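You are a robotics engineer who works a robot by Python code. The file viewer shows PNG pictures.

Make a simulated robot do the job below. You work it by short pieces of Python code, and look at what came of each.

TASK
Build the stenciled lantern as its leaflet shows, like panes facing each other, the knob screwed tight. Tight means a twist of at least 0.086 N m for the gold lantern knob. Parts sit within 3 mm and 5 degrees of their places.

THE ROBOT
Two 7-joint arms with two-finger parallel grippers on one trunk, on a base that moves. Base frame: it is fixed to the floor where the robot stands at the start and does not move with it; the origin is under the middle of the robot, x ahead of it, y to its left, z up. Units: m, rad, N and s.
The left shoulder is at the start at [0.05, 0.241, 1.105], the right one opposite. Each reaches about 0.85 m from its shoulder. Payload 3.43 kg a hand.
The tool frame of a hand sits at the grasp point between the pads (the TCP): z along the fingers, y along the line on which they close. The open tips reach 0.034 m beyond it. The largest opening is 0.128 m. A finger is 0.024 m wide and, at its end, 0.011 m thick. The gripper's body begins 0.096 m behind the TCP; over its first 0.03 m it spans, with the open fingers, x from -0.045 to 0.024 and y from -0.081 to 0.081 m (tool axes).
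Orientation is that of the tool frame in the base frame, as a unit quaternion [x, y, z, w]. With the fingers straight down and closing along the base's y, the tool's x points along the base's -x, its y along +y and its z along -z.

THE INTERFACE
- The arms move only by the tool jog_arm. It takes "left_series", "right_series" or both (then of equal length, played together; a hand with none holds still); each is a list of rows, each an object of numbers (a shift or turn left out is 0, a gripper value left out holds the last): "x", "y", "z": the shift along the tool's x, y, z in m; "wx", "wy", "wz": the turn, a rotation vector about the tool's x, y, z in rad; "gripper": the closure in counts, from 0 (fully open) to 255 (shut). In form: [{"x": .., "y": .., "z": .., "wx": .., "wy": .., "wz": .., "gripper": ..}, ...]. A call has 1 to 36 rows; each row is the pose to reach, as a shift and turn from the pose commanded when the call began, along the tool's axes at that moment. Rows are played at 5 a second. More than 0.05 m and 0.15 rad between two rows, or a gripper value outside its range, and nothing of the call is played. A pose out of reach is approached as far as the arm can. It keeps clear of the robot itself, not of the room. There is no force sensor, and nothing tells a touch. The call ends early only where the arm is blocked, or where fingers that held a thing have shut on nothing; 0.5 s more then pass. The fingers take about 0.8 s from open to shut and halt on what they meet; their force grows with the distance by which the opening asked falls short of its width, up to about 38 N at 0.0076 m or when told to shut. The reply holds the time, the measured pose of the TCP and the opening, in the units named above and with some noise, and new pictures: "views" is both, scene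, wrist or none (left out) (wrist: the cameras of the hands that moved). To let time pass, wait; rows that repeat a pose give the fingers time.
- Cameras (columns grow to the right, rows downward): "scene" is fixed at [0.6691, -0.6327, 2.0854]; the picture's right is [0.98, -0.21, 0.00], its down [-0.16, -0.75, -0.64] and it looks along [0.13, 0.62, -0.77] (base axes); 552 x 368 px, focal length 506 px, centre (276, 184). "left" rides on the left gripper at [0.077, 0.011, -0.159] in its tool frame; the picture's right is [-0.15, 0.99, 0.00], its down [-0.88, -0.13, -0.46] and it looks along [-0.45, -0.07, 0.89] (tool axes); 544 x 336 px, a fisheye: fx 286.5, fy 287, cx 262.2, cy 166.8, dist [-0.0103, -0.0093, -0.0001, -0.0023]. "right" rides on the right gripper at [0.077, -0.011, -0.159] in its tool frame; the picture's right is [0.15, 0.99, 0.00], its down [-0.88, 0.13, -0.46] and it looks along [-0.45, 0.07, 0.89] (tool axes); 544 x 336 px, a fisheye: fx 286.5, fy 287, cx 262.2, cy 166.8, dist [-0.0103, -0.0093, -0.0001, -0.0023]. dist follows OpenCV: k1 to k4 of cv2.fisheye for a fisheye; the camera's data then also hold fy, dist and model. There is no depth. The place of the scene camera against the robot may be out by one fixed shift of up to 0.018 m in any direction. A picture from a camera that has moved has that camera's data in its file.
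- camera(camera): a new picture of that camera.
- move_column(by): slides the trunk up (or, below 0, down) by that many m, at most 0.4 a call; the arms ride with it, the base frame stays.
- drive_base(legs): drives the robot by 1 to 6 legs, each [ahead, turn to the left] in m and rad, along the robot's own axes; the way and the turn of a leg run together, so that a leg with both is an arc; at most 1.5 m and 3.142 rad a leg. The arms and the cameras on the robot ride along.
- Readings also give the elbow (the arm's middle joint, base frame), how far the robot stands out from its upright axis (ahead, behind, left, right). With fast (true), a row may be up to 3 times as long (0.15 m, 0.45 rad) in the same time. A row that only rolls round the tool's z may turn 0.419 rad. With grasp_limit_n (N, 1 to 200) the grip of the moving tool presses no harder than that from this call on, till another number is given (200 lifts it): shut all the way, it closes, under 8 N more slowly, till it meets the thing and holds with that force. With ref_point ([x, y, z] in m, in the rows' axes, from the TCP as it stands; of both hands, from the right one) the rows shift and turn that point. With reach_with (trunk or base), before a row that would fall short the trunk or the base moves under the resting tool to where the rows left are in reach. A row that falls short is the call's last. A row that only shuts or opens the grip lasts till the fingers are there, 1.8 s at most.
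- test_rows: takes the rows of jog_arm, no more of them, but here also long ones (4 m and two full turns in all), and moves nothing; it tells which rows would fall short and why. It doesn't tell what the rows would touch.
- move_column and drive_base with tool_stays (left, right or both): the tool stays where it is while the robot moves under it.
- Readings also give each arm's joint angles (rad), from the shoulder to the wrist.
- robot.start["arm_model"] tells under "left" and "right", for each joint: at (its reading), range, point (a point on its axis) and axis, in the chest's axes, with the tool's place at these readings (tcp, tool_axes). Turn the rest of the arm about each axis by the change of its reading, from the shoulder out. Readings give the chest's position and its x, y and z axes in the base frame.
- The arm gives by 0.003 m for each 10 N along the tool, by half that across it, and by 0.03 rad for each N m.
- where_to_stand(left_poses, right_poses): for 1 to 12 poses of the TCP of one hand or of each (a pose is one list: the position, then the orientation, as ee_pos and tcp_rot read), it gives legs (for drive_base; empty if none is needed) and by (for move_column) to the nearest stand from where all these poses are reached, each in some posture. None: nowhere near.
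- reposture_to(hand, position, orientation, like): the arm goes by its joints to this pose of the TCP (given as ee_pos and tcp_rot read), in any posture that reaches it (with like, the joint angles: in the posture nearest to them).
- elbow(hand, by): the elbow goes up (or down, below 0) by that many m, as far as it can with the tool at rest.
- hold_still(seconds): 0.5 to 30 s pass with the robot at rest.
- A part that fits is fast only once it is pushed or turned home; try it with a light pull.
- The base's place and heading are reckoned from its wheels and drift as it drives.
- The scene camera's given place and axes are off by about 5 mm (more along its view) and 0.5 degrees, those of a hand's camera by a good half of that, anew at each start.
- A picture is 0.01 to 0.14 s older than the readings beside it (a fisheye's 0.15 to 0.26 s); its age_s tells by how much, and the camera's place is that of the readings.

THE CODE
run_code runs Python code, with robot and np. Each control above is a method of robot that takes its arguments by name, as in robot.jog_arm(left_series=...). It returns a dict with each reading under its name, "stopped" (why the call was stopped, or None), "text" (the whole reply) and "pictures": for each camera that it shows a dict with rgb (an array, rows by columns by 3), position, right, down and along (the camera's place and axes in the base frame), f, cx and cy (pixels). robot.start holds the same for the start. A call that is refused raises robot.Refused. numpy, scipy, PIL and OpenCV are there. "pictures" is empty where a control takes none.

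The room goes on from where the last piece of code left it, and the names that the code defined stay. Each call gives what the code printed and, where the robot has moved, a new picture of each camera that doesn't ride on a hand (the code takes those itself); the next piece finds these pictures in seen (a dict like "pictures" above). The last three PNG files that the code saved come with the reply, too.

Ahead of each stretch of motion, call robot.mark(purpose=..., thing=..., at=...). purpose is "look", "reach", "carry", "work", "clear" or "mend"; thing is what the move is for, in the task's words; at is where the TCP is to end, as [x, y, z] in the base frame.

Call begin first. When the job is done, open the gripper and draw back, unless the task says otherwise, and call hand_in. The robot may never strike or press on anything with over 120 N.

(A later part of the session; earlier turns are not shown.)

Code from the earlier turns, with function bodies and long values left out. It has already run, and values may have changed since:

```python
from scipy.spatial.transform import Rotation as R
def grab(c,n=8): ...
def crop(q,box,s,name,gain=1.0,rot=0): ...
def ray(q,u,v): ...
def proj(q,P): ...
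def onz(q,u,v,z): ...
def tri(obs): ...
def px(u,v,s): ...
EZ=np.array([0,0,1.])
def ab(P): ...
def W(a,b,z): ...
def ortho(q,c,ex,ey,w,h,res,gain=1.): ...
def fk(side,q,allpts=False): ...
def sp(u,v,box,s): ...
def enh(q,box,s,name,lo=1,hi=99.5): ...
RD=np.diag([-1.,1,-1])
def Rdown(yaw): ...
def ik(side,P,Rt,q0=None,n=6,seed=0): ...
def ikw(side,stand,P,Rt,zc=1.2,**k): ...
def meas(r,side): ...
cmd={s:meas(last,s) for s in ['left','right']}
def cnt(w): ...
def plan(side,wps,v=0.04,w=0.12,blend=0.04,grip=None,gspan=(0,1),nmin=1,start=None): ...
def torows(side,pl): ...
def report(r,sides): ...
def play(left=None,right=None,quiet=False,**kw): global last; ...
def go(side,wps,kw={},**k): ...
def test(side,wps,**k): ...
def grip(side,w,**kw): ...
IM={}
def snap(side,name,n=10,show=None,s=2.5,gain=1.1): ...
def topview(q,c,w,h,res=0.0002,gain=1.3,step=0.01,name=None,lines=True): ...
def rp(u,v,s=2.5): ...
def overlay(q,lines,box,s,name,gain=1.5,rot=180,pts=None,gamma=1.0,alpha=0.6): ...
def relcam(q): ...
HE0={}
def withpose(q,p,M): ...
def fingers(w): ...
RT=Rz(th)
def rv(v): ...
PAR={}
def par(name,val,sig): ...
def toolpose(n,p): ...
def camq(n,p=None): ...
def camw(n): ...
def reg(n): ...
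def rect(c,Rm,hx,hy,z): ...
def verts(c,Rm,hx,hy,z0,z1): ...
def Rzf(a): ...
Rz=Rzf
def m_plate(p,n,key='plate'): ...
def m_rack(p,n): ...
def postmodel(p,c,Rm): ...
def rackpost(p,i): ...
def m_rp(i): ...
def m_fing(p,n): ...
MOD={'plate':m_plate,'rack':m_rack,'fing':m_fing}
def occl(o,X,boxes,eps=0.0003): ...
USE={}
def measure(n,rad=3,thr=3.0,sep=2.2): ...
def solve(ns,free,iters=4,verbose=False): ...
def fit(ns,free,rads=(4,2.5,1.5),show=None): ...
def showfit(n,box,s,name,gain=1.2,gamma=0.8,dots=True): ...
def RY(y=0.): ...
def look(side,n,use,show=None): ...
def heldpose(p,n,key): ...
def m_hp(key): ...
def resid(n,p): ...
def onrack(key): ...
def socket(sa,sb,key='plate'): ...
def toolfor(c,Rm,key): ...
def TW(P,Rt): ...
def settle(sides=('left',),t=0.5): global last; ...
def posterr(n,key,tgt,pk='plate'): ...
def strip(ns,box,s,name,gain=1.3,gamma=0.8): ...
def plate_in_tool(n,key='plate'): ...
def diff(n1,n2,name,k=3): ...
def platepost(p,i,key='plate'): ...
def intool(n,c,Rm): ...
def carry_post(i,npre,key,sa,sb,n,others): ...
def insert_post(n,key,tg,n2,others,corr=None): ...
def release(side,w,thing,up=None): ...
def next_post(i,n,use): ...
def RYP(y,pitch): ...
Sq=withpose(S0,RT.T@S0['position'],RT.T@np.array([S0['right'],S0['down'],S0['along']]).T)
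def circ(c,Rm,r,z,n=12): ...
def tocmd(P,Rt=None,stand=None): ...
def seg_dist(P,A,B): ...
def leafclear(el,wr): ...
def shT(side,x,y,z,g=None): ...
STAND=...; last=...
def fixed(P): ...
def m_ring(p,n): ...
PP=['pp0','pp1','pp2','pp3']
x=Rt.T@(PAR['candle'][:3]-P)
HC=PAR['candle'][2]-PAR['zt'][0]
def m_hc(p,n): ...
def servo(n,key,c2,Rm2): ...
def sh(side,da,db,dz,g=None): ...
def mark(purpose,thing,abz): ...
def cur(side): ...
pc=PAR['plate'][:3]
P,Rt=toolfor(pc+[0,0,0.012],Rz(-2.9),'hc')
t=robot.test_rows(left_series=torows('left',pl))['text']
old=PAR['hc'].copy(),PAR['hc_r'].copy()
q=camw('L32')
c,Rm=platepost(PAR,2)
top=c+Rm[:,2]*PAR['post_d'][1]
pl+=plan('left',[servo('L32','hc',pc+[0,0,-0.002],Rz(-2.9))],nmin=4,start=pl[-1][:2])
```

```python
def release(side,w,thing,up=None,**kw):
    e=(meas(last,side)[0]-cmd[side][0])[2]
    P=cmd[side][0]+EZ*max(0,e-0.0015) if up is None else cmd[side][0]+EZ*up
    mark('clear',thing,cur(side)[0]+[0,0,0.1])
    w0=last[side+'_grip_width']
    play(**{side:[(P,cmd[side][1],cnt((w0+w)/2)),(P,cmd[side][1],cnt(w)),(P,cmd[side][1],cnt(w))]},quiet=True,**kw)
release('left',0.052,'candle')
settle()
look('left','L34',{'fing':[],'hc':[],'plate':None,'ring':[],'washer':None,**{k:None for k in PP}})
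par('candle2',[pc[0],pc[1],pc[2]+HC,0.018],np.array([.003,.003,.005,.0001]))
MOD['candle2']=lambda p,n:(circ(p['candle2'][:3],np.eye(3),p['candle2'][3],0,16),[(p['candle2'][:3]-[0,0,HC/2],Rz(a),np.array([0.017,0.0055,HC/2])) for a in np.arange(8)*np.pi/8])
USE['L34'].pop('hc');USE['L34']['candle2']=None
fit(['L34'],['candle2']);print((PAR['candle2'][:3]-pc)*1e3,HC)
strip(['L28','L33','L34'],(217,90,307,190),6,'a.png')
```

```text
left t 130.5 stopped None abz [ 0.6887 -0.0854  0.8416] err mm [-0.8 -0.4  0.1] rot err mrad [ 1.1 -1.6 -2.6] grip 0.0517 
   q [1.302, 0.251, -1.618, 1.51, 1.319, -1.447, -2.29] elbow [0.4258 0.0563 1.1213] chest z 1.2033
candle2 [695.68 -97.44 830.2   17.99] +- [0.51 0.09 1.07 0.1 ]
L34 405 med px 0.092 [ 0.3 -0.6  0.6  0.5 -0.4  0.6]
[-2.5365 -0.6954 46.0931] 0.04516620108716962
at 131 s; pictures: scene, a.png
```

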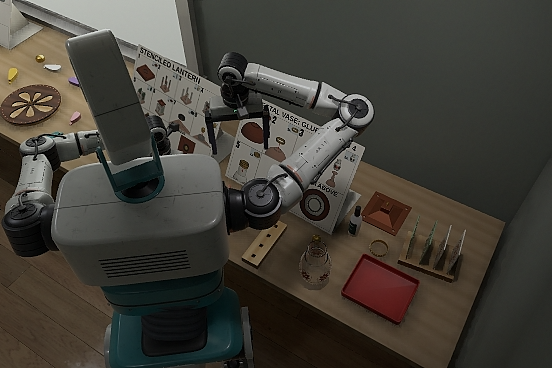

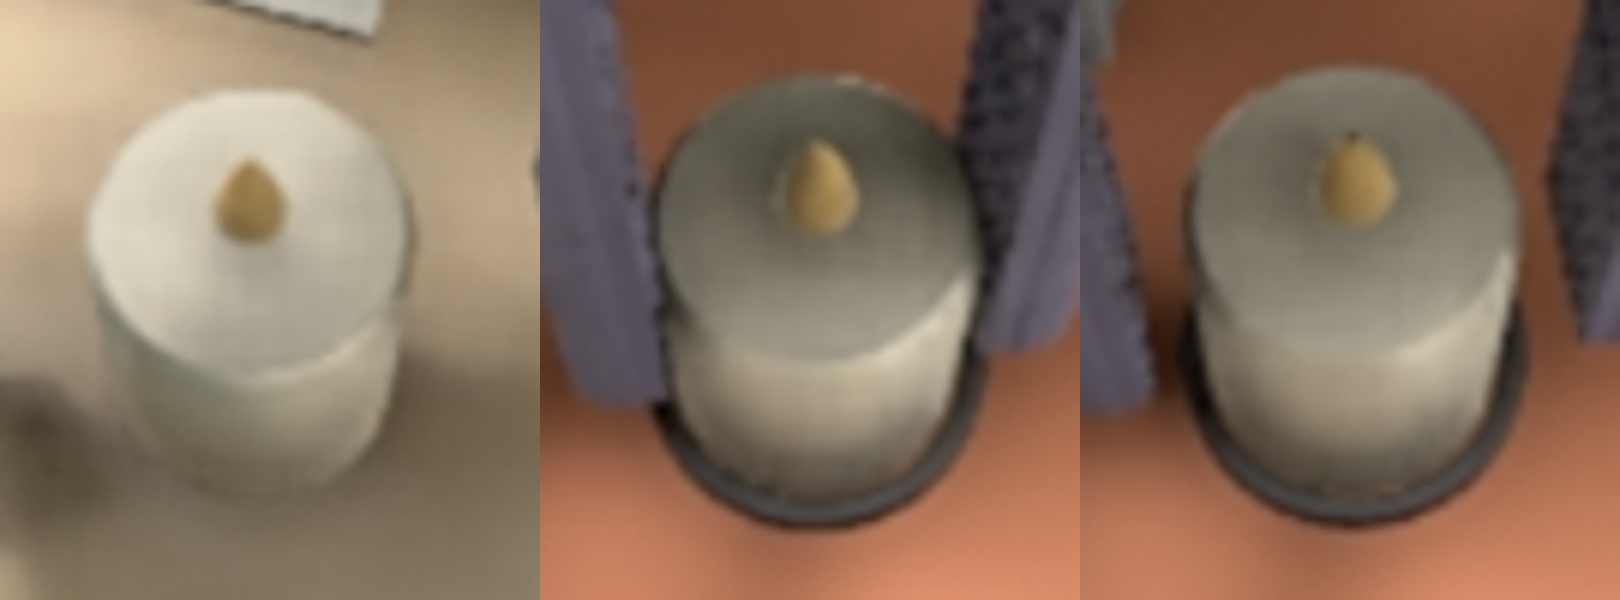

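```python
def RA(y,ra=0.,rb=0.): return rv([ra,rb,0])@Rz(y)@RD   # table axes
def fakecam(side,P,Rt):
    t,M=HE0[side];h=PAR['he_'+side];return withpose(IM['L34' if side=='left' else 'R4'],P+Rt@(t+h[:3]),Rt@rv(h[3:])@M)
tops=np.array([platepost(PAR,i)[0]+[0,0,0.1284] for i in range(4)])
Pw,Rw=np.array([0.645,0.095,0.945]),RA(-2.6,-0.38)
q=fakecam('left',Pw,Rw);print(q['position'],proj(q,tops),'body ends',Pw+Rw@[0,0.081,-0.11],Pw+Rw@[0,-0.081,-0.11],'wrist',Pw+Rw@[0,0,-0.236])
p0=cur('left')[0]
wpsL=[tocmd([p0[0],p0[1],0.985],cur('left')[1]),tocmd([0.66,0.04,0.985],RA(-2.7,-0.25)),tocmd(Pw,Rw)]
test('left',wpsL,v=0.03,blend=0.02)
print(cur('right')[0],R.from_matrix(cur('right')[1]@RD).as_rotvec())
wpsR=[tocmd([0.87,-0.62,1.11],RA(-1.2)),tocmd([0.92,-0.91,1.06],RA(-3.03))]
test('right',wpsR,v=0.04,w=0.14)
print(len(plan('right',wpsR,v=0.04,w=0.14)))
stB=tuple(last['robot x, y, heading'])
q_=np.array(last['right_joint angles'])
for P,Rt,_ in plan('right',wpsR+[tocmd([0.93,-0.963,0.90],RA(-3.03))],v=0.04,w=0.14)[::3]:
    q_,e,m=ikw('right',stB,P,Rt,q0=q_,n=1);print(ab(P),np.round(q_,2),round(e,4),round(m,2),ab(Rz(stB[2])@fk('right',q_,True)[2][3]+[stB[0],stB[1],1.2]))
```

```text
[0.7192 0.1838 1.087 ] [[416.3145 176.4695]
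 [457.3105 109.8428]
 [420.8212  76.6142]
 [371.1942 162.4461]] body ends [0.6868 0.0713 1.0729] [0.6032 0.2003 1.0214] wrist [0.645  0.1825 1.1642]
every row is in reach
[ 0.766  -0.3402  1.1003] [-0.0019  0.0008  0.6659]
right hand would fall short: row 24 (row 24: joint 7 at its end (1 is at the shoulder); short by 0.014 m and 3.683 rad; another posture of the arm reaches the last pose; with reach_with the robot looks for a place from which the rows are in reach)
28
[ 0.7727 -0.3365  1.1007] [ 2.32  0.96 -1.94  2.15 -1.08  1.58 -1.95] 0.0 0.36 [ 0.8322 -0.6306  1.3261]
[ 0.7985 -0.3976  1.1028] [ 2.43  1.19 -2.01  2.21 -1.11  1.69 -1.68] 0.0 0.3 [ 0.8167 -0.6939  1.2938]
[ 0.8244 -0.4587  1.105 ] [ 2.59  1.42 -2.11  2.21 -1.17  1.86 -1.42] 0.0 0.15 [ 0.7941 -0.7431  1.2492]
[ 0.8502 -0.5199  1.1071] [ 0.58  1.93 -0.24  2.16 -1.12  1.7  -1.34] 0.0001 0.31 [ 0.7245 -0.7888  1.2971]
[ 0.8761 -0.581   1.1093] [ 0.73  2.1  -0.53  2.06 -1.1   1.62 -1.22] 0.0 0.39 [ 0.6765 -0.8044  1.3213]
[ 0.8941 -0.6448  1.1024] [ 0.91  2.15 -0.76  1.96 -1.17  1.65 -1.02] 0.0 0.36 [ 0.6515 -0.8196  1.3078]
[ 0.9084 -0.71    1.0911] [ 1.02  2.18 -0.93  1.82 -1.23  1.65 -0.82] 0.0 0.36 [ 0.6337 -0.8285  1.2973]
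[ 0.9226 -0.7752  1.0797] [ 0.98  2.22 -1.04  1.64 -1.22  1.58 -0.64] 0.0 0.34 [ 0.6267 -0.827   1.3061]
[ 0.9368 -0.8403  1.0684] [ 0.94  2.2  -1.12  1.41 -1.21  1.54 -0.45] 0.0 0.37 [ 0.6367 -0.8245  1.3062]
[ 0.9496 -0.8981  1.0306] [ 0.87  2.12 -1.26  1.17 -1.13  1.44 -0.36] 0.0 0.44 [ 0.6611 -0.8198  1.2985]
[ 0.9583 -0.9351  0.9187] [ 0.8   1.93 -1.59  0.96 -0.88  1.16 -0.57] 0.0 0.63 [ 0.7077 -0.8094  1.2633]
at 131 s; pictures: scene
```

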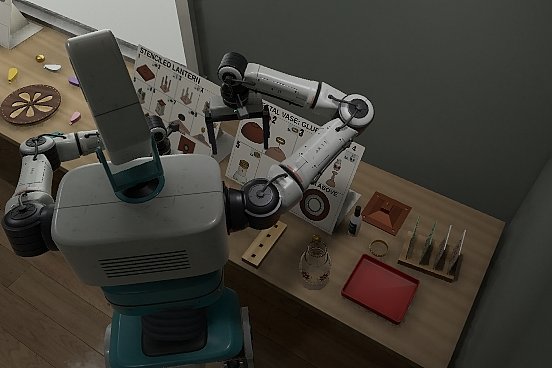

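```python
def torows(side,pl):
    P0,R0_=cmd[side];rows=[];wp=np.zeros(3)
    for P,Rt,g in pl:
        d=R0_.T@(P-P0);w=R.from_matrix(R0_.T@Rt).as_rotvec();a=np.linalg.norm(w)
        if a>1e-6: w=min([w+w/a*2*np.pi*k for k in (-1,0,1)],key=lambda x:np.linalg.norm(x-wp))
        wp=w
        row=dict(zip(['x','y','z','wx','wy','wz'],map(float,np.r_[d,w])))
        if g is not None: row['gripper']=float(g)
        rows.append(row)
    return rows
def tryplay(side,pl,**kw):
    t=robot.test_rows(**{side+'_series':torows(side,pl)})['text']
    if not t.startswith('every'): raise RuntimeError(t)
    return play(**{side:pl},**kw)
Pw,Rw=np.array([0.645,0.095,0.945]),RA(-2.6,-0.45)
wpsL[-1]=tocmd(Pw,Rw)
mark('clear','candle',Pw)
tryplay('left',plan('left',wpsL,v=0.03,blend=0.02))
wpsR=[tocmd([0.85,-0.62,1.07],RA(-1.2)),tocmd([0.925,-0.915,1.03],RA(-3.03))]
mark('reach','white pane',(0.925,-0.92,0.9))
tryplay('right',plan('right',wpsR,v=0.04,w=0.14,grip=0.034,gspan=(0.3,0.9)),quiet=True)
settle(['left','right'])
look('left','L35',{'fing':None,'plate':None,'washer':None,'candle2':None,**{k:None for k in PP}},'a.png')
look('right','R6',{'fing':None},'b.png')
```

```text
left t 133.7 stopped None abz [0.6277 0.1024 0.945 ] err mm [-0.5 -0.7  0. ] rot err mrad [-1.4  0.1  2.2] grip 0.0517 
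   q [1.368, 0.6, -1.328, 1.094, 1.812, -1.691, -2.766] elbow [0.3378 0.1147 1.1507] chest z 1.1992
left t 140.3 stopped None abz [0.6276 0.1024 0.945 ] err mm [-0.7 -0.7  0. ] rot err mrad [-1.2  2.   1.8] grip 0.0517 
   q [1.365, 0.602, -1.328, 1.096, 1.808, -1.688, -2.766] elbow [0.3362 0.1105 1.1475] chest z 1.2015
right t 140.3 stopped None abz [ 0.9537 -0.8933  1.0295] err mm [ 1.1  0.2 -0.5] rot err mrad [-0.  -6.3 -0.8] grip 0.0349 
   q [1.246, 2.054, -1.288, 1.182, -1.431, 1.616, -0.286] elbow [ 0.6567 -0.8317  1.2467] chest z 1.2015
at 140 s; pictures: scene, a.png, b.png
```

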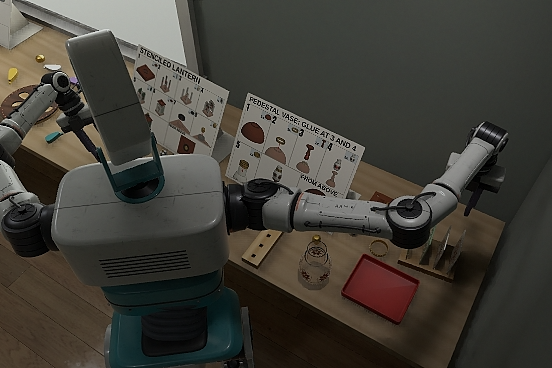

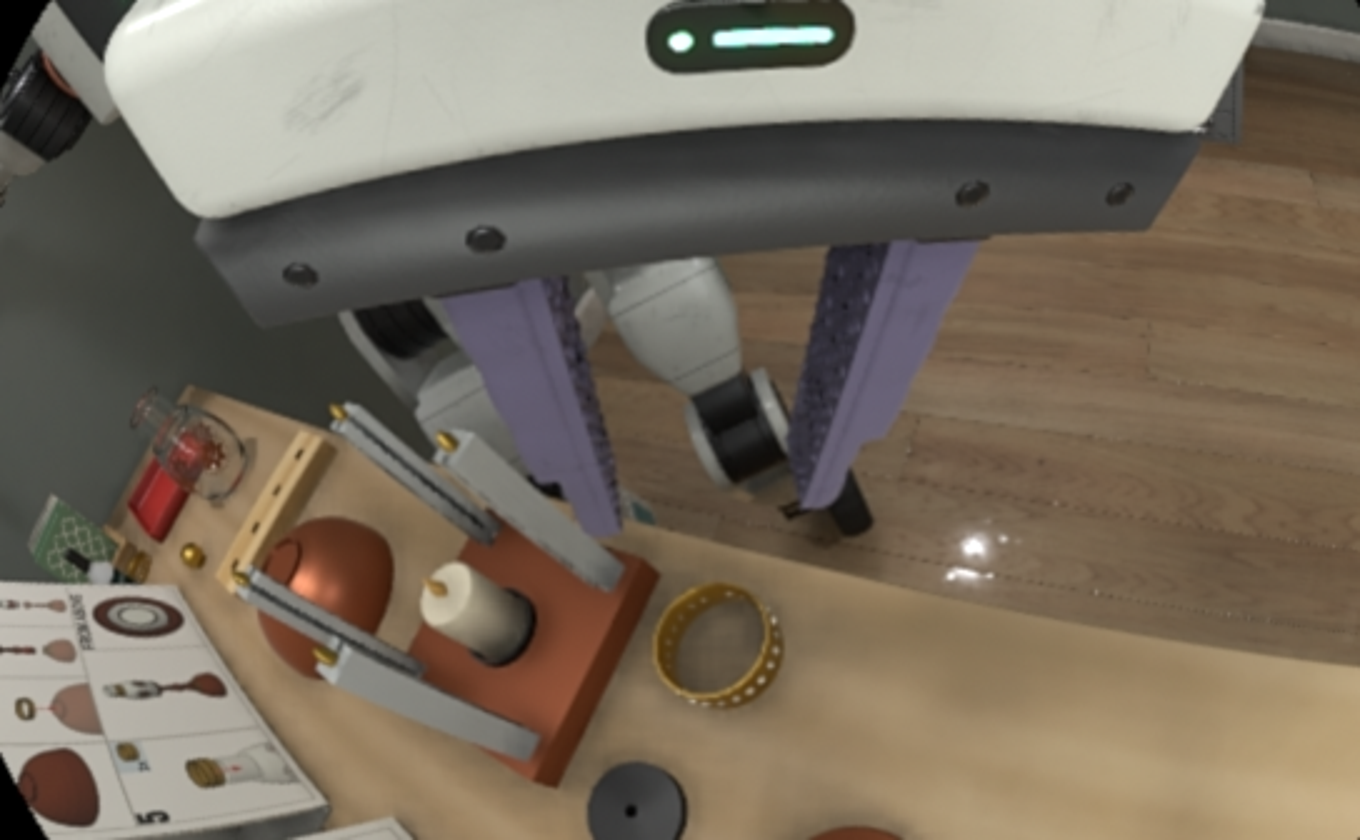

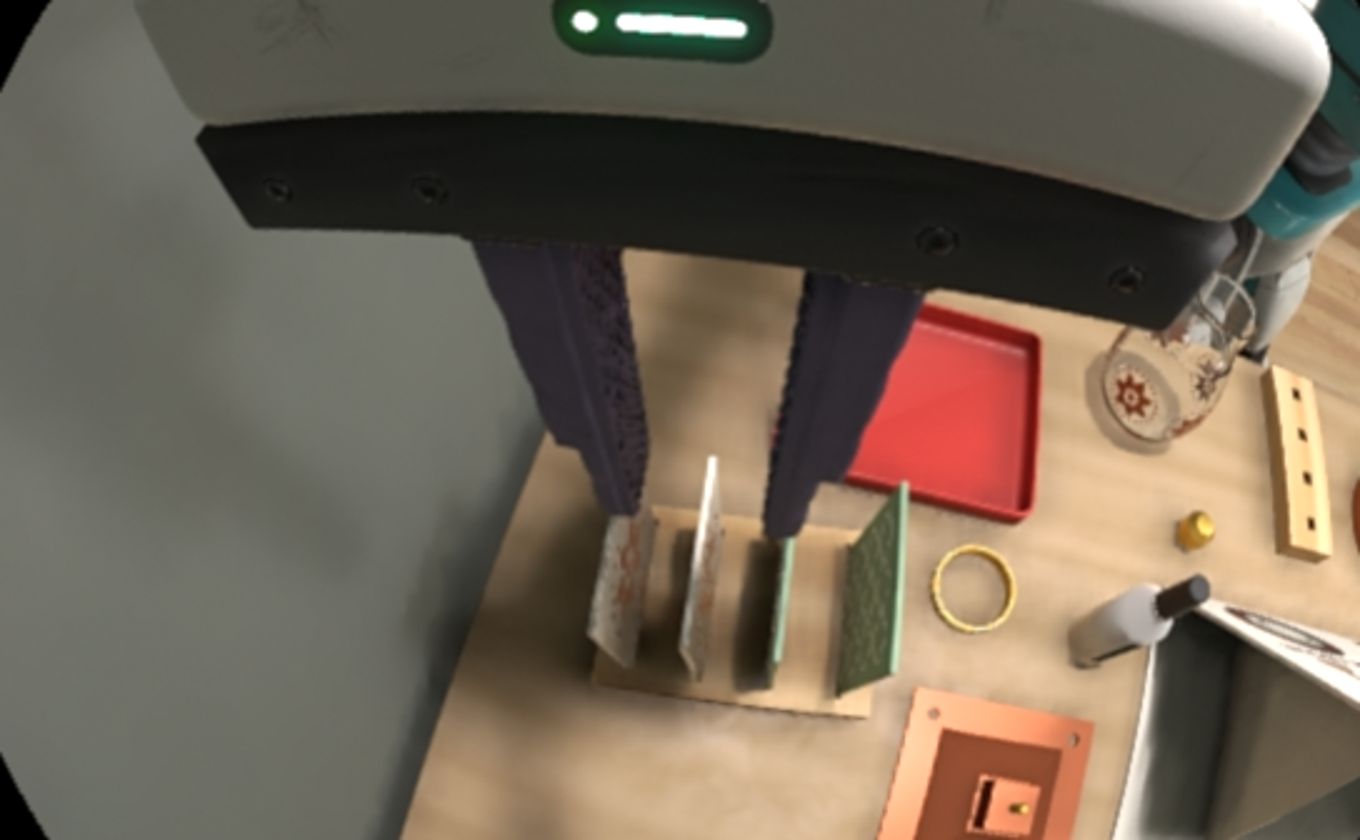

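```python
USE['R6']['rack']=None
fit(['R4','L31','L32','L33','L34','L35','R6'],['SB','candle2']+PP)
print((PAR['candle2'][:3]-pc)*1e3)
q=camq('R6');print(q['position'])
for z in (0.775,0.782):
    print(z,[onz(q,*rp(*p),z) for p in [(868,713),(592,683),(650,505)]])
    print('  feet',[onz(q,*rp(*p),z) for p in [(838,697),(850,545),(768,686),(697,678),(628,668),(657,520)]])
for z in (0.89,0.90): print(z,'tops',[onz(q,*rp(*p),z) for p in [(895,671),(906,483),(775,662),(684,650),(713,456),(590,635)]])
print('green corner',tri([(q,*rp(906,483)),(Sq,*sp(700,560,(335,175),9))]))
crop(IM['R6'],(170,40,320,170),8,'a.png',1.0,rot=180)
crop(IM['L22'],(0,200,90,320),9,'b.png',1.3,rot=180)
crop(IM['L27'],(445,165,544,300),8,'c.png',1.3)
```

```text
SB [  8.1  -11.48 -44.18] +- [0.18 0.18 0.54]
candle2 [697.61 -97.5  833.87  17.81] +- [0.14 0.1  0.24 0.05]
pp0 [  0.03   0.09   0.34  -0.37  -1.16 -18.67] +- [0.19 0.13 0.25 2.71 2.16 9.65]
pp1 [ 0.19  0.13  1.54 -3.9   1.5  -2.57] +- [0.08 0.08 0.15 0.83 0.69 2.09]
pp2 [  0.32  -0.07   0.8    3.25   0.84 -11.94] +- [0.06 0.07 0.13 0.71 0.64 1.67]
pp3 [ 0.04  0.1   0.19  3.3  -0.35 -9.97] +- [ 0.15  0.2   0.21  2.52  2.1  10.28]
R4 269 med px 0.116 [ 0.   0.1 -0.1 -0.5 -0.4  0.4]
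L31 68 med px 0.145 [-0.6  1.4 -0.1  2.   0.6 -0.7]
L32 393 med px 0.116 [-0.3 -0.7  0.1  0.2 -0.3 -1.8]
L33 341 med px 0.09 [ 0.7 -0.6  0.5  0.2 -0.1  0.8]
L34 404 med px 0.104 [-0.1 -0.2  0.5  0.5 -0.5  0.3]
L35 338 med px 0.145 [ 0.5 -0.   0.9 -0.1 -0.2  0.7]
R6 134 med px 0.138 [-0.2 -0.   0.1  0.   0.7  0.4]
[-0.6094 -0.7577 49.7591]
[ 0.9999 -0.8956  1.1921]
0.775 [array([ 0.9541, -0.8099,  0.775 ]), array([ 0.9762, -0.9691,  0.775 ]), array([ 0.8608, -0.9674,  0.775 ])]
  feet [array([ 0.9484, -0.8295,  0.775 ]), array([ 0.8553, -0.8415,  0.775 ]), array([ 0.9511, -0.8708,  0.775 ]), array([ 0.9566, -0.9115,  0.775 ]), array([ 0.9616, -0.9515,  0.775 ]), array([ 0.8691, -0.9604,  0.775 ])]
0.782 [array([ 0.9549, -0.8114,  0.782 ]), array([ 0.9766, -0.9679,  0.782 ]), array([ 0.8632, -0.9662,  0.782 ])]
  feet [array([ 0.9493, -0.8306,  0.782 ]), array([ 0.8578, -0.8424,  0.782 ]), array([ 0.9519, -0.8712,  0.782 ]), array([ 0.9573, -0.9113,  0.782 ]), array([ 0.9622, -0.9505,  0.782 ]), array([ 0.8713, -0.9594,  0.782 ])]
0.89 tops [array([ 0.9466, -0.8257,  0.89  ]), array([ 0.8593, -0.8356,  0.89  ]), array([ 0.9538, -0.8772,  0.89  ]), array([ 0.9583, -0.9155,  0.89  ]), array([ 0.8686, -0.9263,  0.89  ]), array([ 0.963 , -0.9557,  0.89  ])]
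0.9 tops [array([ 0.9483, -0.828 ,  0.9   ]), array([ 0.864 , -0.8376,  0.9   ]), array([ 0.9554, -0.8778,  0.9   ]), array([ 0.9597, -0.9148,  0.9   ]), array([ 0.8729, -0.9253,  0.9   ]), array([ 0.9643, -0.9537,  0.9   ])]
green corner (array([ 0.8684, -0.835 ,  0.9092]), [0.004375394693155439, 0.004375394693155432])
at 140 s; pictures: a.png, b.png, c.png
```

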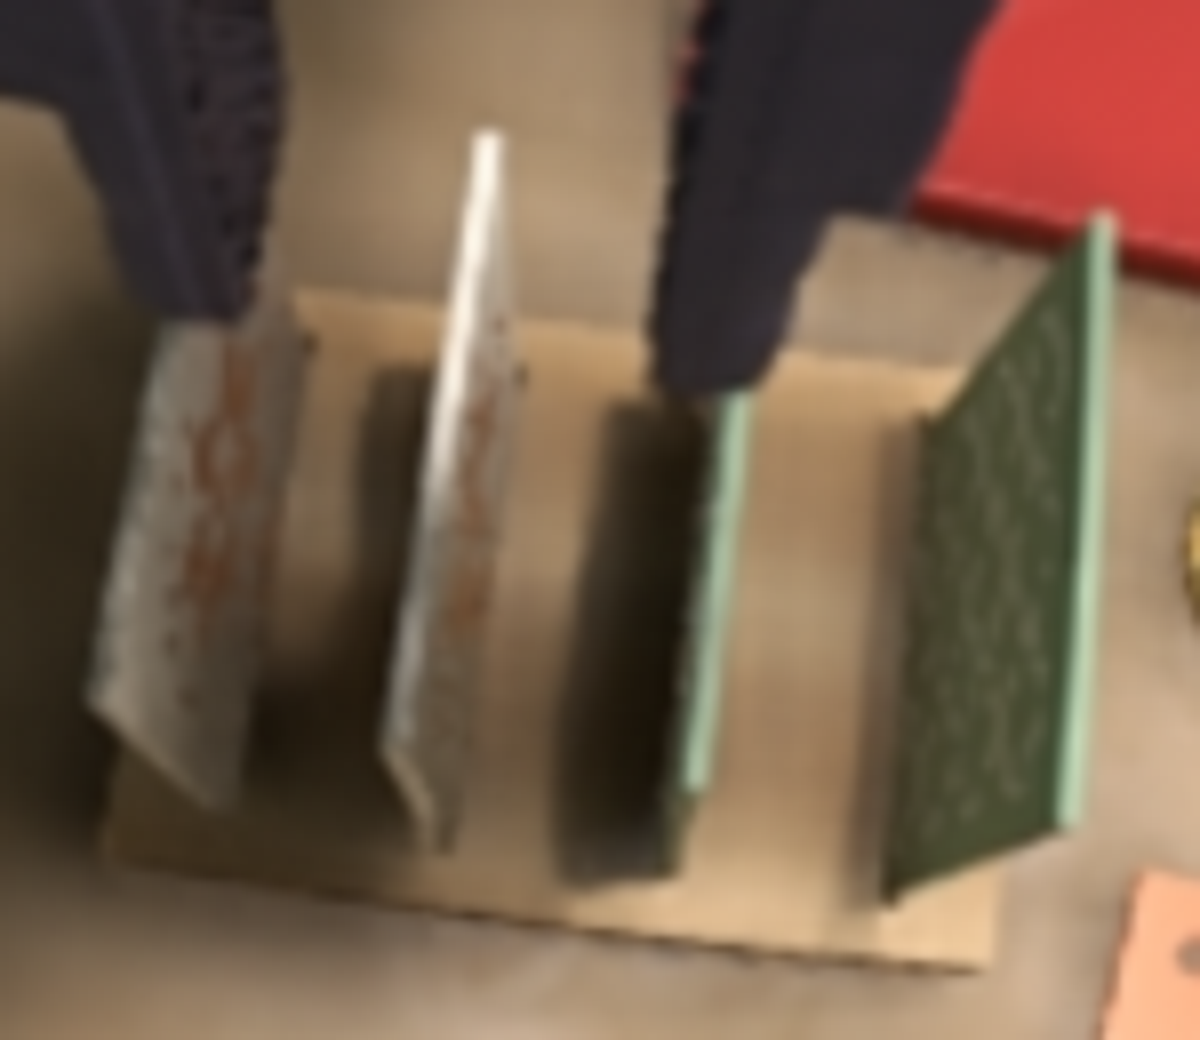

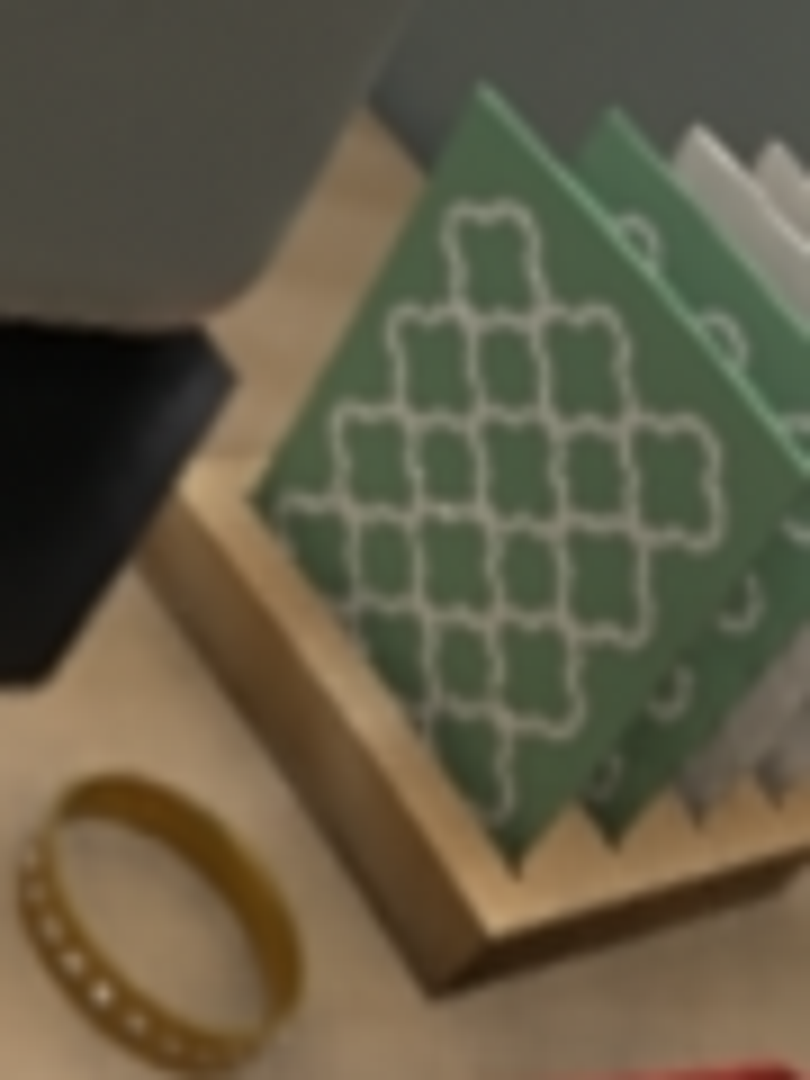

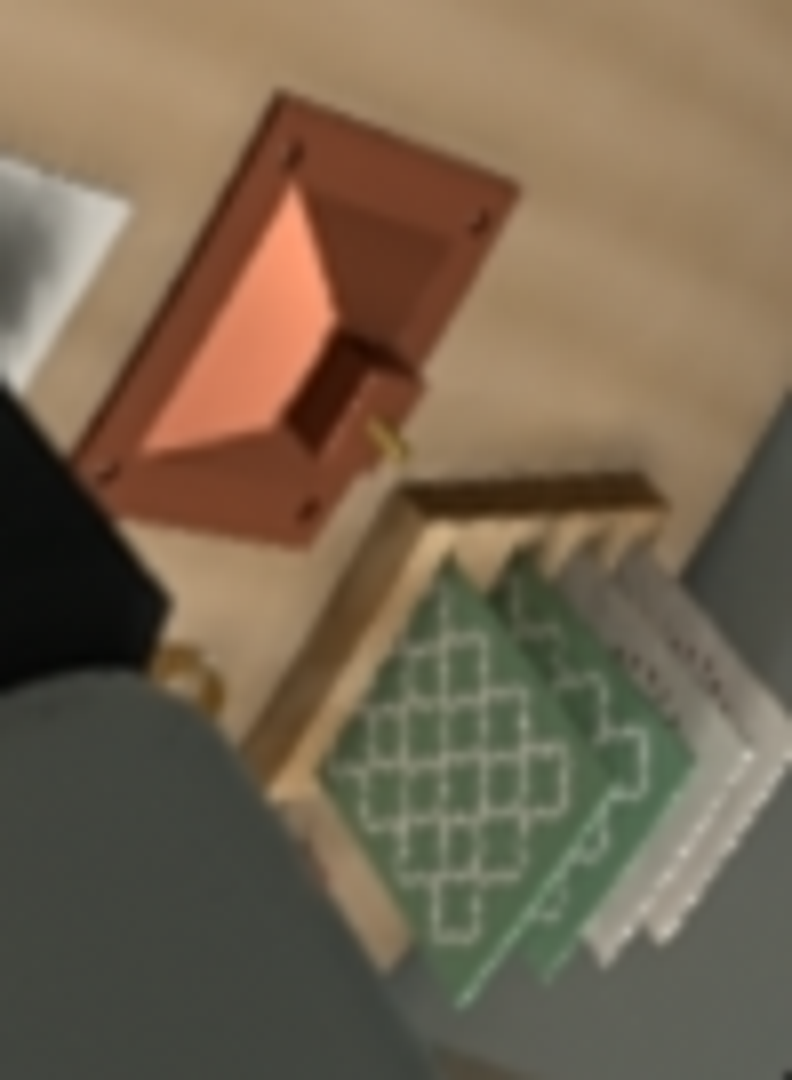

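```python
par('prack',[0.909,-0.897,0.782,0.125],np.array([.01,.01,.005,.05]));par('prack_d',[0.056,0.080,0.040],np.array([.005,.005,.001]))
par('pane_d',[0.0455,0.126,0.0014],np.array([.001,.00001,.0004]));par('pane_sink',0.016,0.01)
def m_prack(p,n):
    a=p['prack'];d=p['prack_d'];c=a[:3];Rm=Rz(a[3]);h=p['zt'][0]-a[2]
    return np.concatenate([rect(c,Rm,d[0],d[1],0),rect(c,Rm,d[0],d[1],h),verts(c,Rm,d[0],d[1],0,h)]),[(c+[0,0,h/2],Rm,np.array([d[0],d[1],-h/2]))]
def panemodel(p,c,Rm):
    w,L,t=p['pane_d']
    return np.concatenate([rect(c,Rm,w,t,0),rect(c,Rm,w,t,L),verts(c,Rm,w,t,0,L)]),[(c+Rm[:,2]*L/2,Rm,np.array([w,t,L/2]))]
def rackpane(p,i):
    a=p['prack'];x=p['rn%d'%i];Rm=Rz(a[3]);R2_=Rm@rv(x[2:])
    return a[:3]+Rm@np.array([x[0],(1.5-i)*p['prack_d'][2]+x[1],0])-R2_[:,2]*p['pane_sink'][0],R2_
MOD['prack']=m_prack
RN=['rn%d'%i for i in range(4)]
for i in range(4):
    par('rn%d'%i,[0,0,[-0.04,0.05,0.04,0.04][i],0,0],np.array([.0005,.0006,.05,.001,.01]));MOD['rn%d'%i]=(lambda i:lambda p,n: panemodel(p,*rackpane(p,i)))(i)
q=camq('R6')
A=onz(q,*rp(916,687),0.767);B=onz(q,*rp(1094,721),0.767);print(A,B,np.linalg.norm(A-B))
print('stud top',tri([(q,*rp(1023,808)),(camq('L27'),*sp(403,452,(445,165),8))]),'stud foot',tri([(q,*rp(1012,807)),(camq('L27'),*sp(372,420,(445,165),8))]))
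yw=np.arctan2(-(B-A)[0],(B-A)[1]);cc=(A+B)/2+Rz(yw)@[0.064,0,0];print(cc,yw)
par('roof',[cc[0],cc[1],yw],np.array([.01,.01,.05]))
par('roof_d',[0.064,0.004,0.044,0.016,0.032,0.046],np.array([.003,.002,.004,.003,.01,.01]))
def roofmodel(p,c,Rm):
    w,t,pw,bw,z1,z2=p['roof_d']
    E=[rect(c,Rm,w,w,t),rect(c,Rm,w,w,0),rect(c,Rm,pw,pw,t),rect(c,Rm,bw,bw,z1),rect(c,Rm,bw,bw,z2),verts(c,Rm,bw,bw,z1,z2),np.stack([rect(c,Rm,pw,pw,t)[:,0],rect(c,Rm,bw,bw,z1)[:,0]],1)]
    Bx=[(c+Rm[:,2]*t/2,Rm,np.array([w,w,t/2])),(c+Rm[:,2]*z2/2,Rm,np.array([bw,bw,z2/2]))]
    for f in (0.25,0.5,0.75):
        ww=pw+(bw-pw)*f;zz=t+(z1-t)*f;Bx.append((c+Rm[:,2]*zz/2,Rm,np.array([ww,ww,zz/2])))
    return np.concatenate(E),Bx
def roofpose(p): return np.r_[p['roof'][:2],p['zt'][0]],Rz(p['roof'][2])
MOD['roof']=lambda p,n: roofmodel(p,*roofpose(p))
for n in ['L15','L22','L25','L26','L27','R6']:
    for k in RN+['prack']: USE[n][k]=None
for n in ['L25','L26']: USE[n]['fing']=[]
for n in ['L27','L28','R6']: USE[n]['roof']=None
NS=['L15','L22','L25','L26','L27','L28','R3','R6']
fit(NS,['prack','prack_d','pane_d','pane_sink','roof','roof_d','SC','candle']+RN,rads=(4,3,2,1.5))
showfit('R6',(100,0,320,170),6,'a.png',gain=1.0);showfit('L27',(445,165,544,300),8,'b.png');showfit('L35',(270,15,470,185),6,'c.png',dots=False)
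for i in range(4):
    c,Rm=rackpane(PAR,i);print(i,c,c+Rm[:,2]*0.126)
```

```text
[ 0.932  -0.7823  0.767 ] [ 0.9355 -0.6552  0.767 ] 0.12712479817596992
stud top (array([ 0.997 , -0.7195,  0.8163]), [9.059117318880158e-05, 9.059117318874087e-05]) stud foot (array([ 0.9967, -0.7194,  0.8011]), [0.00014734580654898375, 0.0001473458065492003])
[ 0.9977 -0.7204  0.767 ] -0.026878349004047078
prack [ 909.43 -896.1   782.41  114.48] +- [0.42 0.31 0.25 1.61]
prack_d [55.8  80.11 40.71] +- [0.41 0.21 0.38]
pane_d [ 44.59 126.     1.73] +- [0.31 0.01 0.04]
pane_sink [18.9] +- [1.05]
roof [ 996.53 -719.64  -35.03] +- [0.25 0.34 2.54]
roof_d [63.77  2.98 42.54 14.98 23.08 38.94] +- [0.18 0.62 0.12 0.15 0.9  0.7 ]
SC [-3.94  4.5   0.98] +- [0.68 0.53 1.26]
candle [1110.7  -210.91  807.68   17.86] +- [0.49 0.53 0.95 0.09]
rn0 [  0.22   0.24 -39.22   0.03   0.28] +- [0.43 0.51 5.41 1.   2.86]
rn1 [-0.13 -0.24 52.48 -0.04 -2.63] +- [0.49 0.42 3.74 1.   4.28]
rn2 [ 0.28 -0.44 42.47  0.05  0.44] +- [0.38 0.4  3.87 0.99 2.84]
rn3 [-0.16  0.13 38.54 -0.04 -1.85] +- [0.46 0.51 6.24 1.   5.39]
L15 367 med px 0.115 [-0.  -0.1  0.2 -0.9 -0.   0.7]
L22 273 med px 0.102 [-1.1  0.   0.5  0.3 -0.9  0. ]
L25 17 med px 0.268 [-0.   0.1 -0.   0.   0.1  0.3]
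L26 16 med px 0.391 [-0.3 -0.5 -0.1 -0.8  0.7 -0.5]
L27 127 med px 0.159 [ 0.1 -0.2 -0.2 -0.1 -0.1  0.1]
L28 144 med px 0.182 [ 0.2  0.6  0.3 -0.2  0.1 -0.2]
R3 158 med px 0.098 [ 0.   0.1 -0.   0.1 -0.1  0.5]
R6 454 med px 0.114 [-0.8  0.1  0.2 -0.7  1.2 -0.4]
0 [ 0.9027 -0.8359  0.7635] [ 0.9022 -0.831   0.8894]
1 [ 0.9069 -0.8751  0.7635] [ 0.9076 -0.8817  0.8894]
2 [ 0.912  -0.9159  0.7635] [ 0.9126 -0.9212  0.8894]
3 [ 0.9162 -0.9559  0.7635] [ 0.9167 -0.9608  0.8894]
at 140 s; pictures: a.png, b.png, c.png
```

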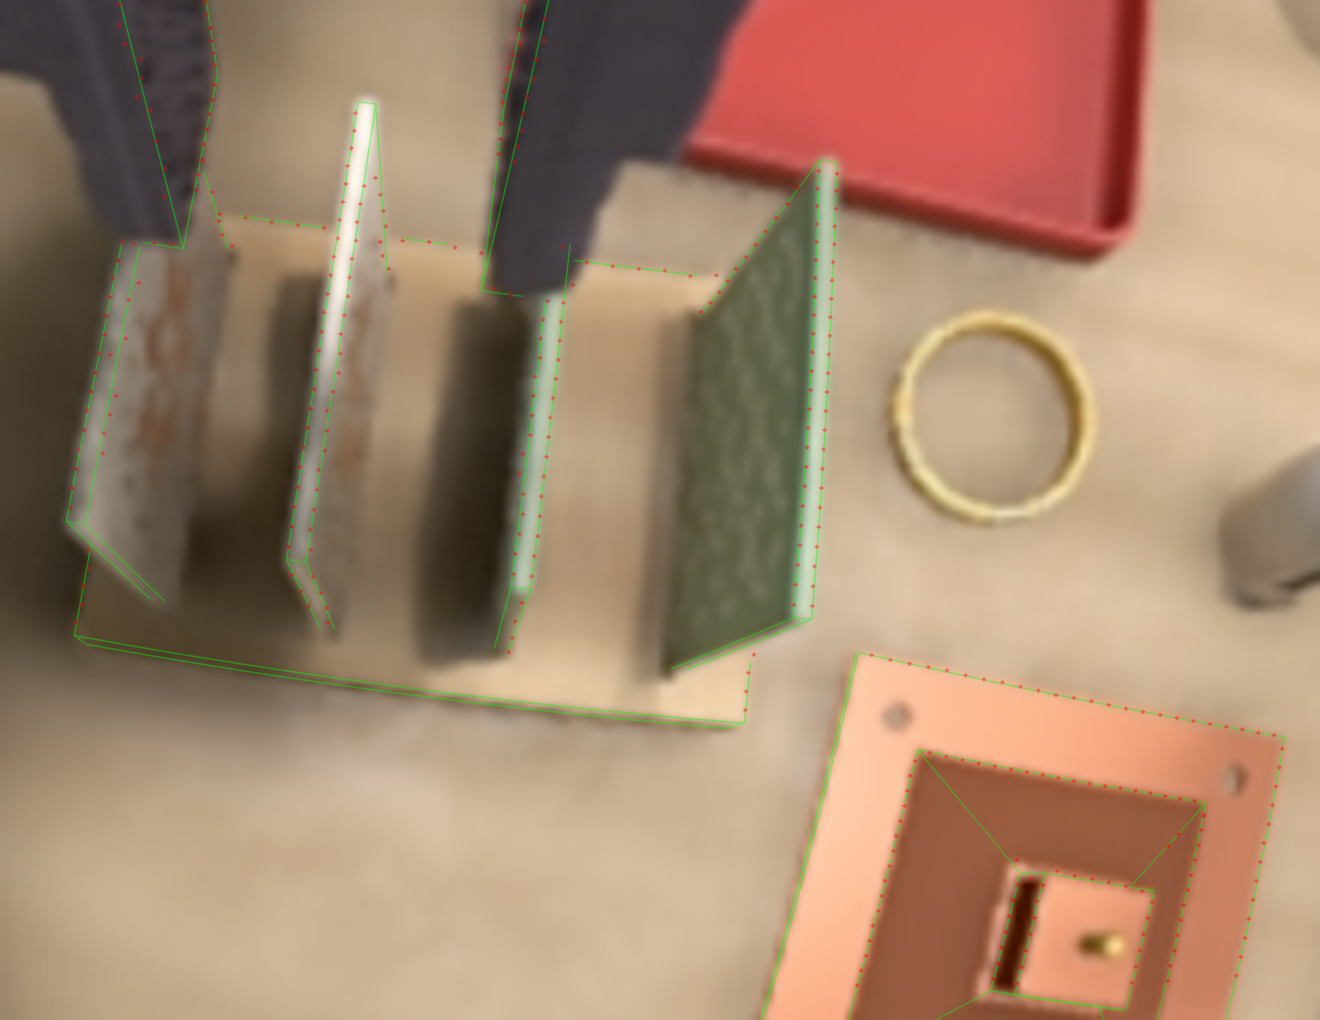

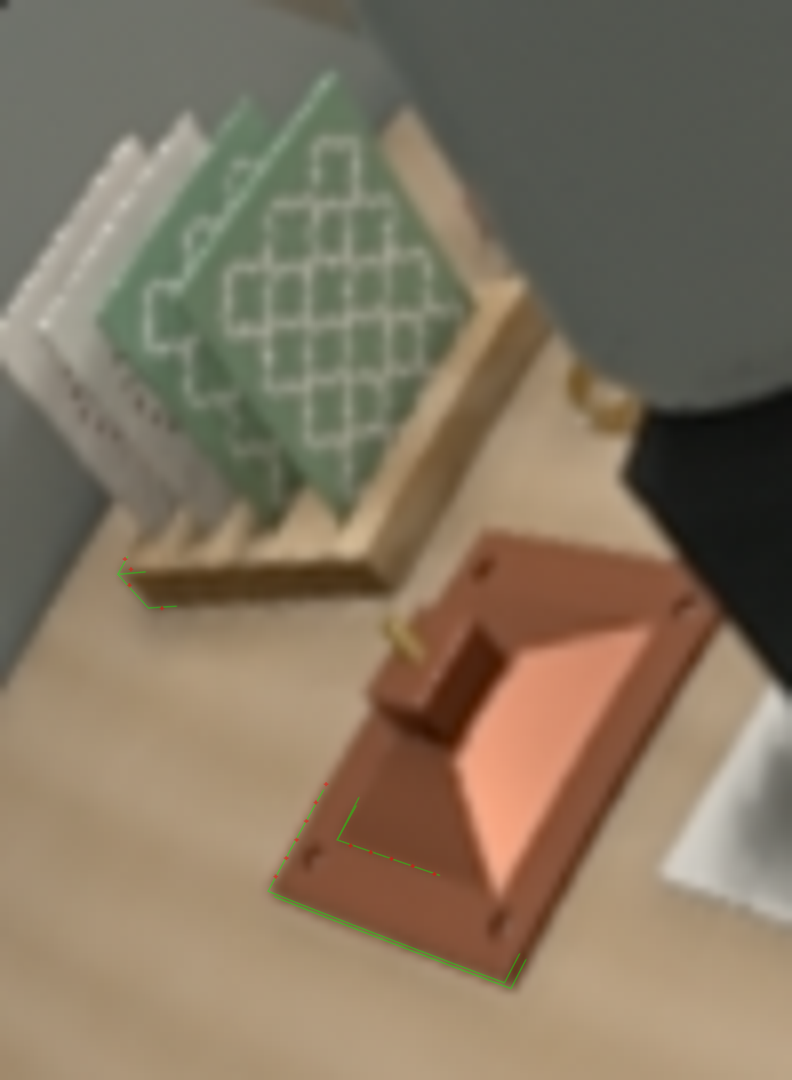

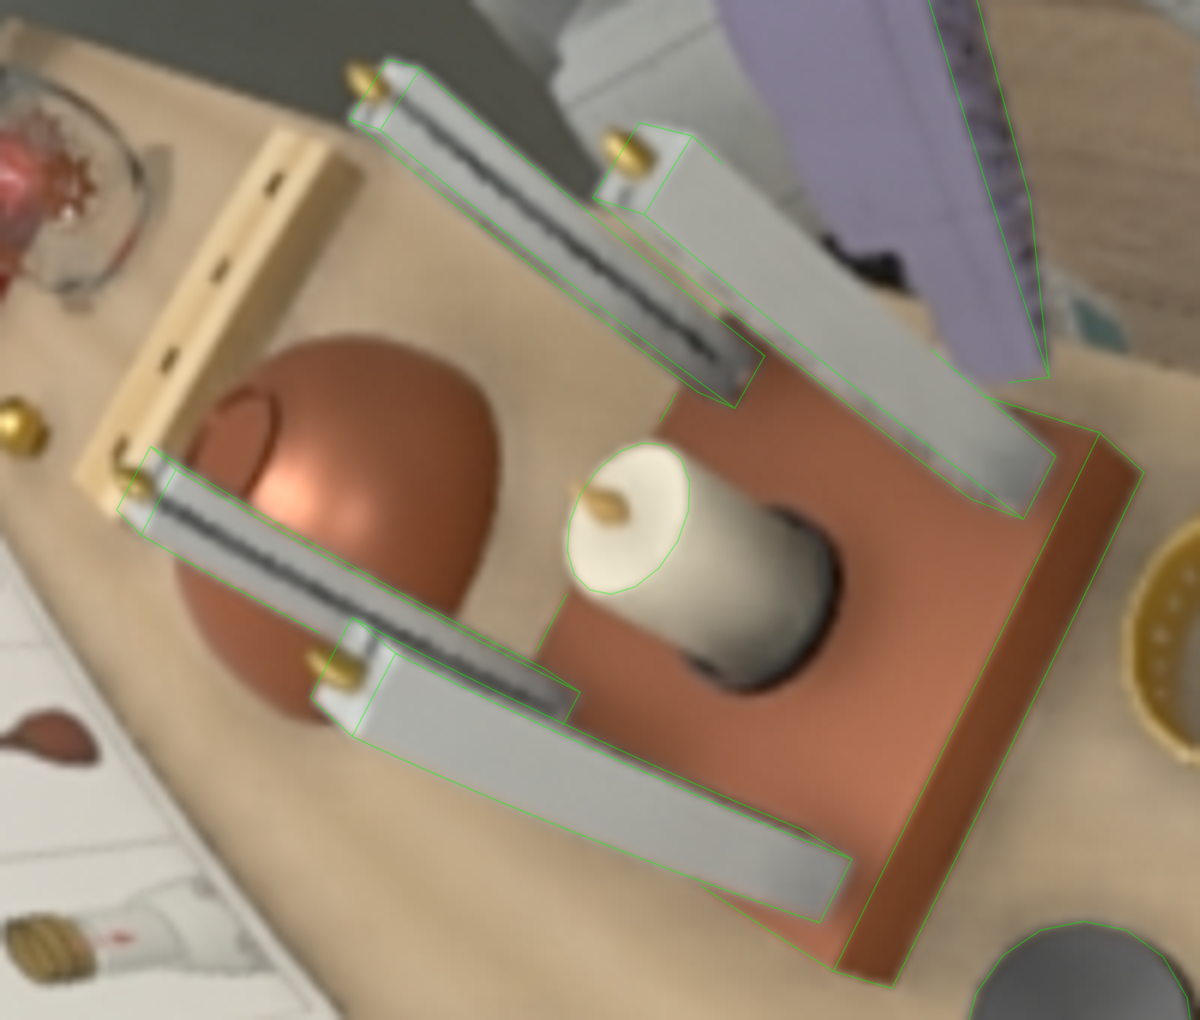

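```python
qq=withpose(IM['R6'],HE0['right'][0]+PAR['he_right'][:3],rv(PAR['he_right'][3:])@HE0['right'][1])
for p in [(598,505),(578,452),(556,443),(530,375),(500,300),(475,245),(803,530),(820,485),(843,481),(880,390),(922,295)]:
    o,d=ray(qq,*rp(*p));X=o+d*(0.0117-o[0])/d[0];print(np.round([abs(X[1])*1e3-18,X[2]*1e3],1),end=' ')
def m_fing(p,n):
    P,Rt=toolpose(n,p);return fingmodel(p,P,Rt,IM[n]['w'])
def fingmodel(p,P,Rt,w):
    hx,zt_,dw=p['fing'];w=w+dw;E=[];B=[]
    for s in (1,-1):
        y=s*w/2
        E+=[[(-hx,y,-0.03),(-hx,y,zt_)],[(hx,y,zt_),(-hx,y,zt_)],[(hx,y,zt_),(hx,y+s*0.005,zt_)],[(hx,y,-0.06),(hx,y,zt_)]]
        B+=[(P+Rt@np.array([0,y+s*0.006,zt_-0.064]),Rt,np.array([hx,0.006,0.064])),(P+Rt@np.array([0,y+s*0.0125,-0.047]),Rt,np.array([hx,0.0115,0.055]))]
    B.append((P+Rt@np.array([-0.013,0,-0.13]),Rt,np.array([0.031,0.073,0.034])))
    B.append((P+Rt@np.array([-0.01,0,-0.14]),Rt,np.array([0.035,0.075,0.028])))
    return P+np.array(E)@Rt.T,B
MOD['fing']=m_fing
fit(NS,['prack','prack_d','pane_d','pane_sink','roof','roof_d','SC','candle']+RN,rads=(3,2,1.5))
showfit('L27',(420,165,544,300),8,'b.png');showfit('L22',(0,190,110,320),8,'a.png')
for i in range(4):
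    c,Rm=rackpane(PAR,i);print(i,c,c+Rm[:,2]*0.126)
```

```text
[10.3 26.1] [10.3 -9.6] [ 15.2 -13. ] [ 14.7 -44.1] [ 14.8 -68.7] [ 15.5 -82.8] [11.2 22.9] [10.9 -9.8] [ 15.6 -13.8] [ 15.  -55.2] [ 15.3 -82.9] prack [ 909.67 -895.61  783.23  116.06] +- [0.24 0.27 0.16 1.49]
prack_d [56.04 80.3  40.33] +- [0.2  0.22 0.35]
pane_d [ 43.86 126.     1.72] +- [0.25 0.01 0.04]
pane_sink [17.96] +- [1.28]
roof [ 996.53 -719.47  -36.15] +- [0.23 0.26 2.4 ]
roof_d [63.84  2.84 42.6  14.94 22.13 38.98] +- [0.15 0.34 0.1  0.12 0.49 0.38]
SC [-3.74  5.15 -1.16] +- [0.63 0.48 1.05]
candle [1110.61 -211.09  807.27   17.9 ] +- [0.45 0.44 0.87 0.08]
rn0 [  0.22  -0.   -39.57   0.03  -0.14] +- [0.25 0.49 5.28 0.98 2.78]
rn1 [-0.04 -0.37 53.55  0.   -3.49] +- [0.39 0.41 3.59 0.99 4.5 ]
rn2 [ 0.51 -0.69 43.61  0.15 -1.25] +- [0.33 0.37 3.65 0.99 2.7 ]
rn3 [-0.04  0.03 42.82 -0.02 -2.35] +- [0.41 0.5  6.32 0.99 5.32]
L15 408 med px 0.132 [-0.1 -0.1  0.5 -1.6 -0.4  0.7]
L22 302 med px 0.119 [-1.2  0.1  0.6 -0.1 -1.4  0. ]
L25 36 med px 0.217 [ 0.  -0.  -0.2  0.6  0.   0.8]
L26 42 med px 0.138 [-0.7 -0.2 -0.1 -0.4  1.4 -2.9]
L27 212 med px 0.158 [ 0.2 -0.3 -0.1  0.  -0.1  1.9]
L28 173 med px 0.174 [ 0.3  0.7  0.1  0.2  0.1 -0.6]
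R3 158 med px 0.096 [ 0.2 -0.1 -0.  -0.5 -0.6 -0.1]
R6 456 med px 0.115 [-0.9  0.3  0.2 -0.9  1.1 -0.5]
0 [ 0.903  -0.8362  0.7653] [ 0.9024 -0.8313  0.8912]
1 [ 0.9072 -0.875   0.7653] [ 0.908  -0.8817  0.8911]
2 [ 0.9125 -0.9155  0.7653] [ 0.9132 -0.9209  0.8912]
3 [ 0.9166 -0.9549  0.7653] [ 0.9172 -0.9603  0.8912]
at 140 s; pictures: b.png, a.png
```

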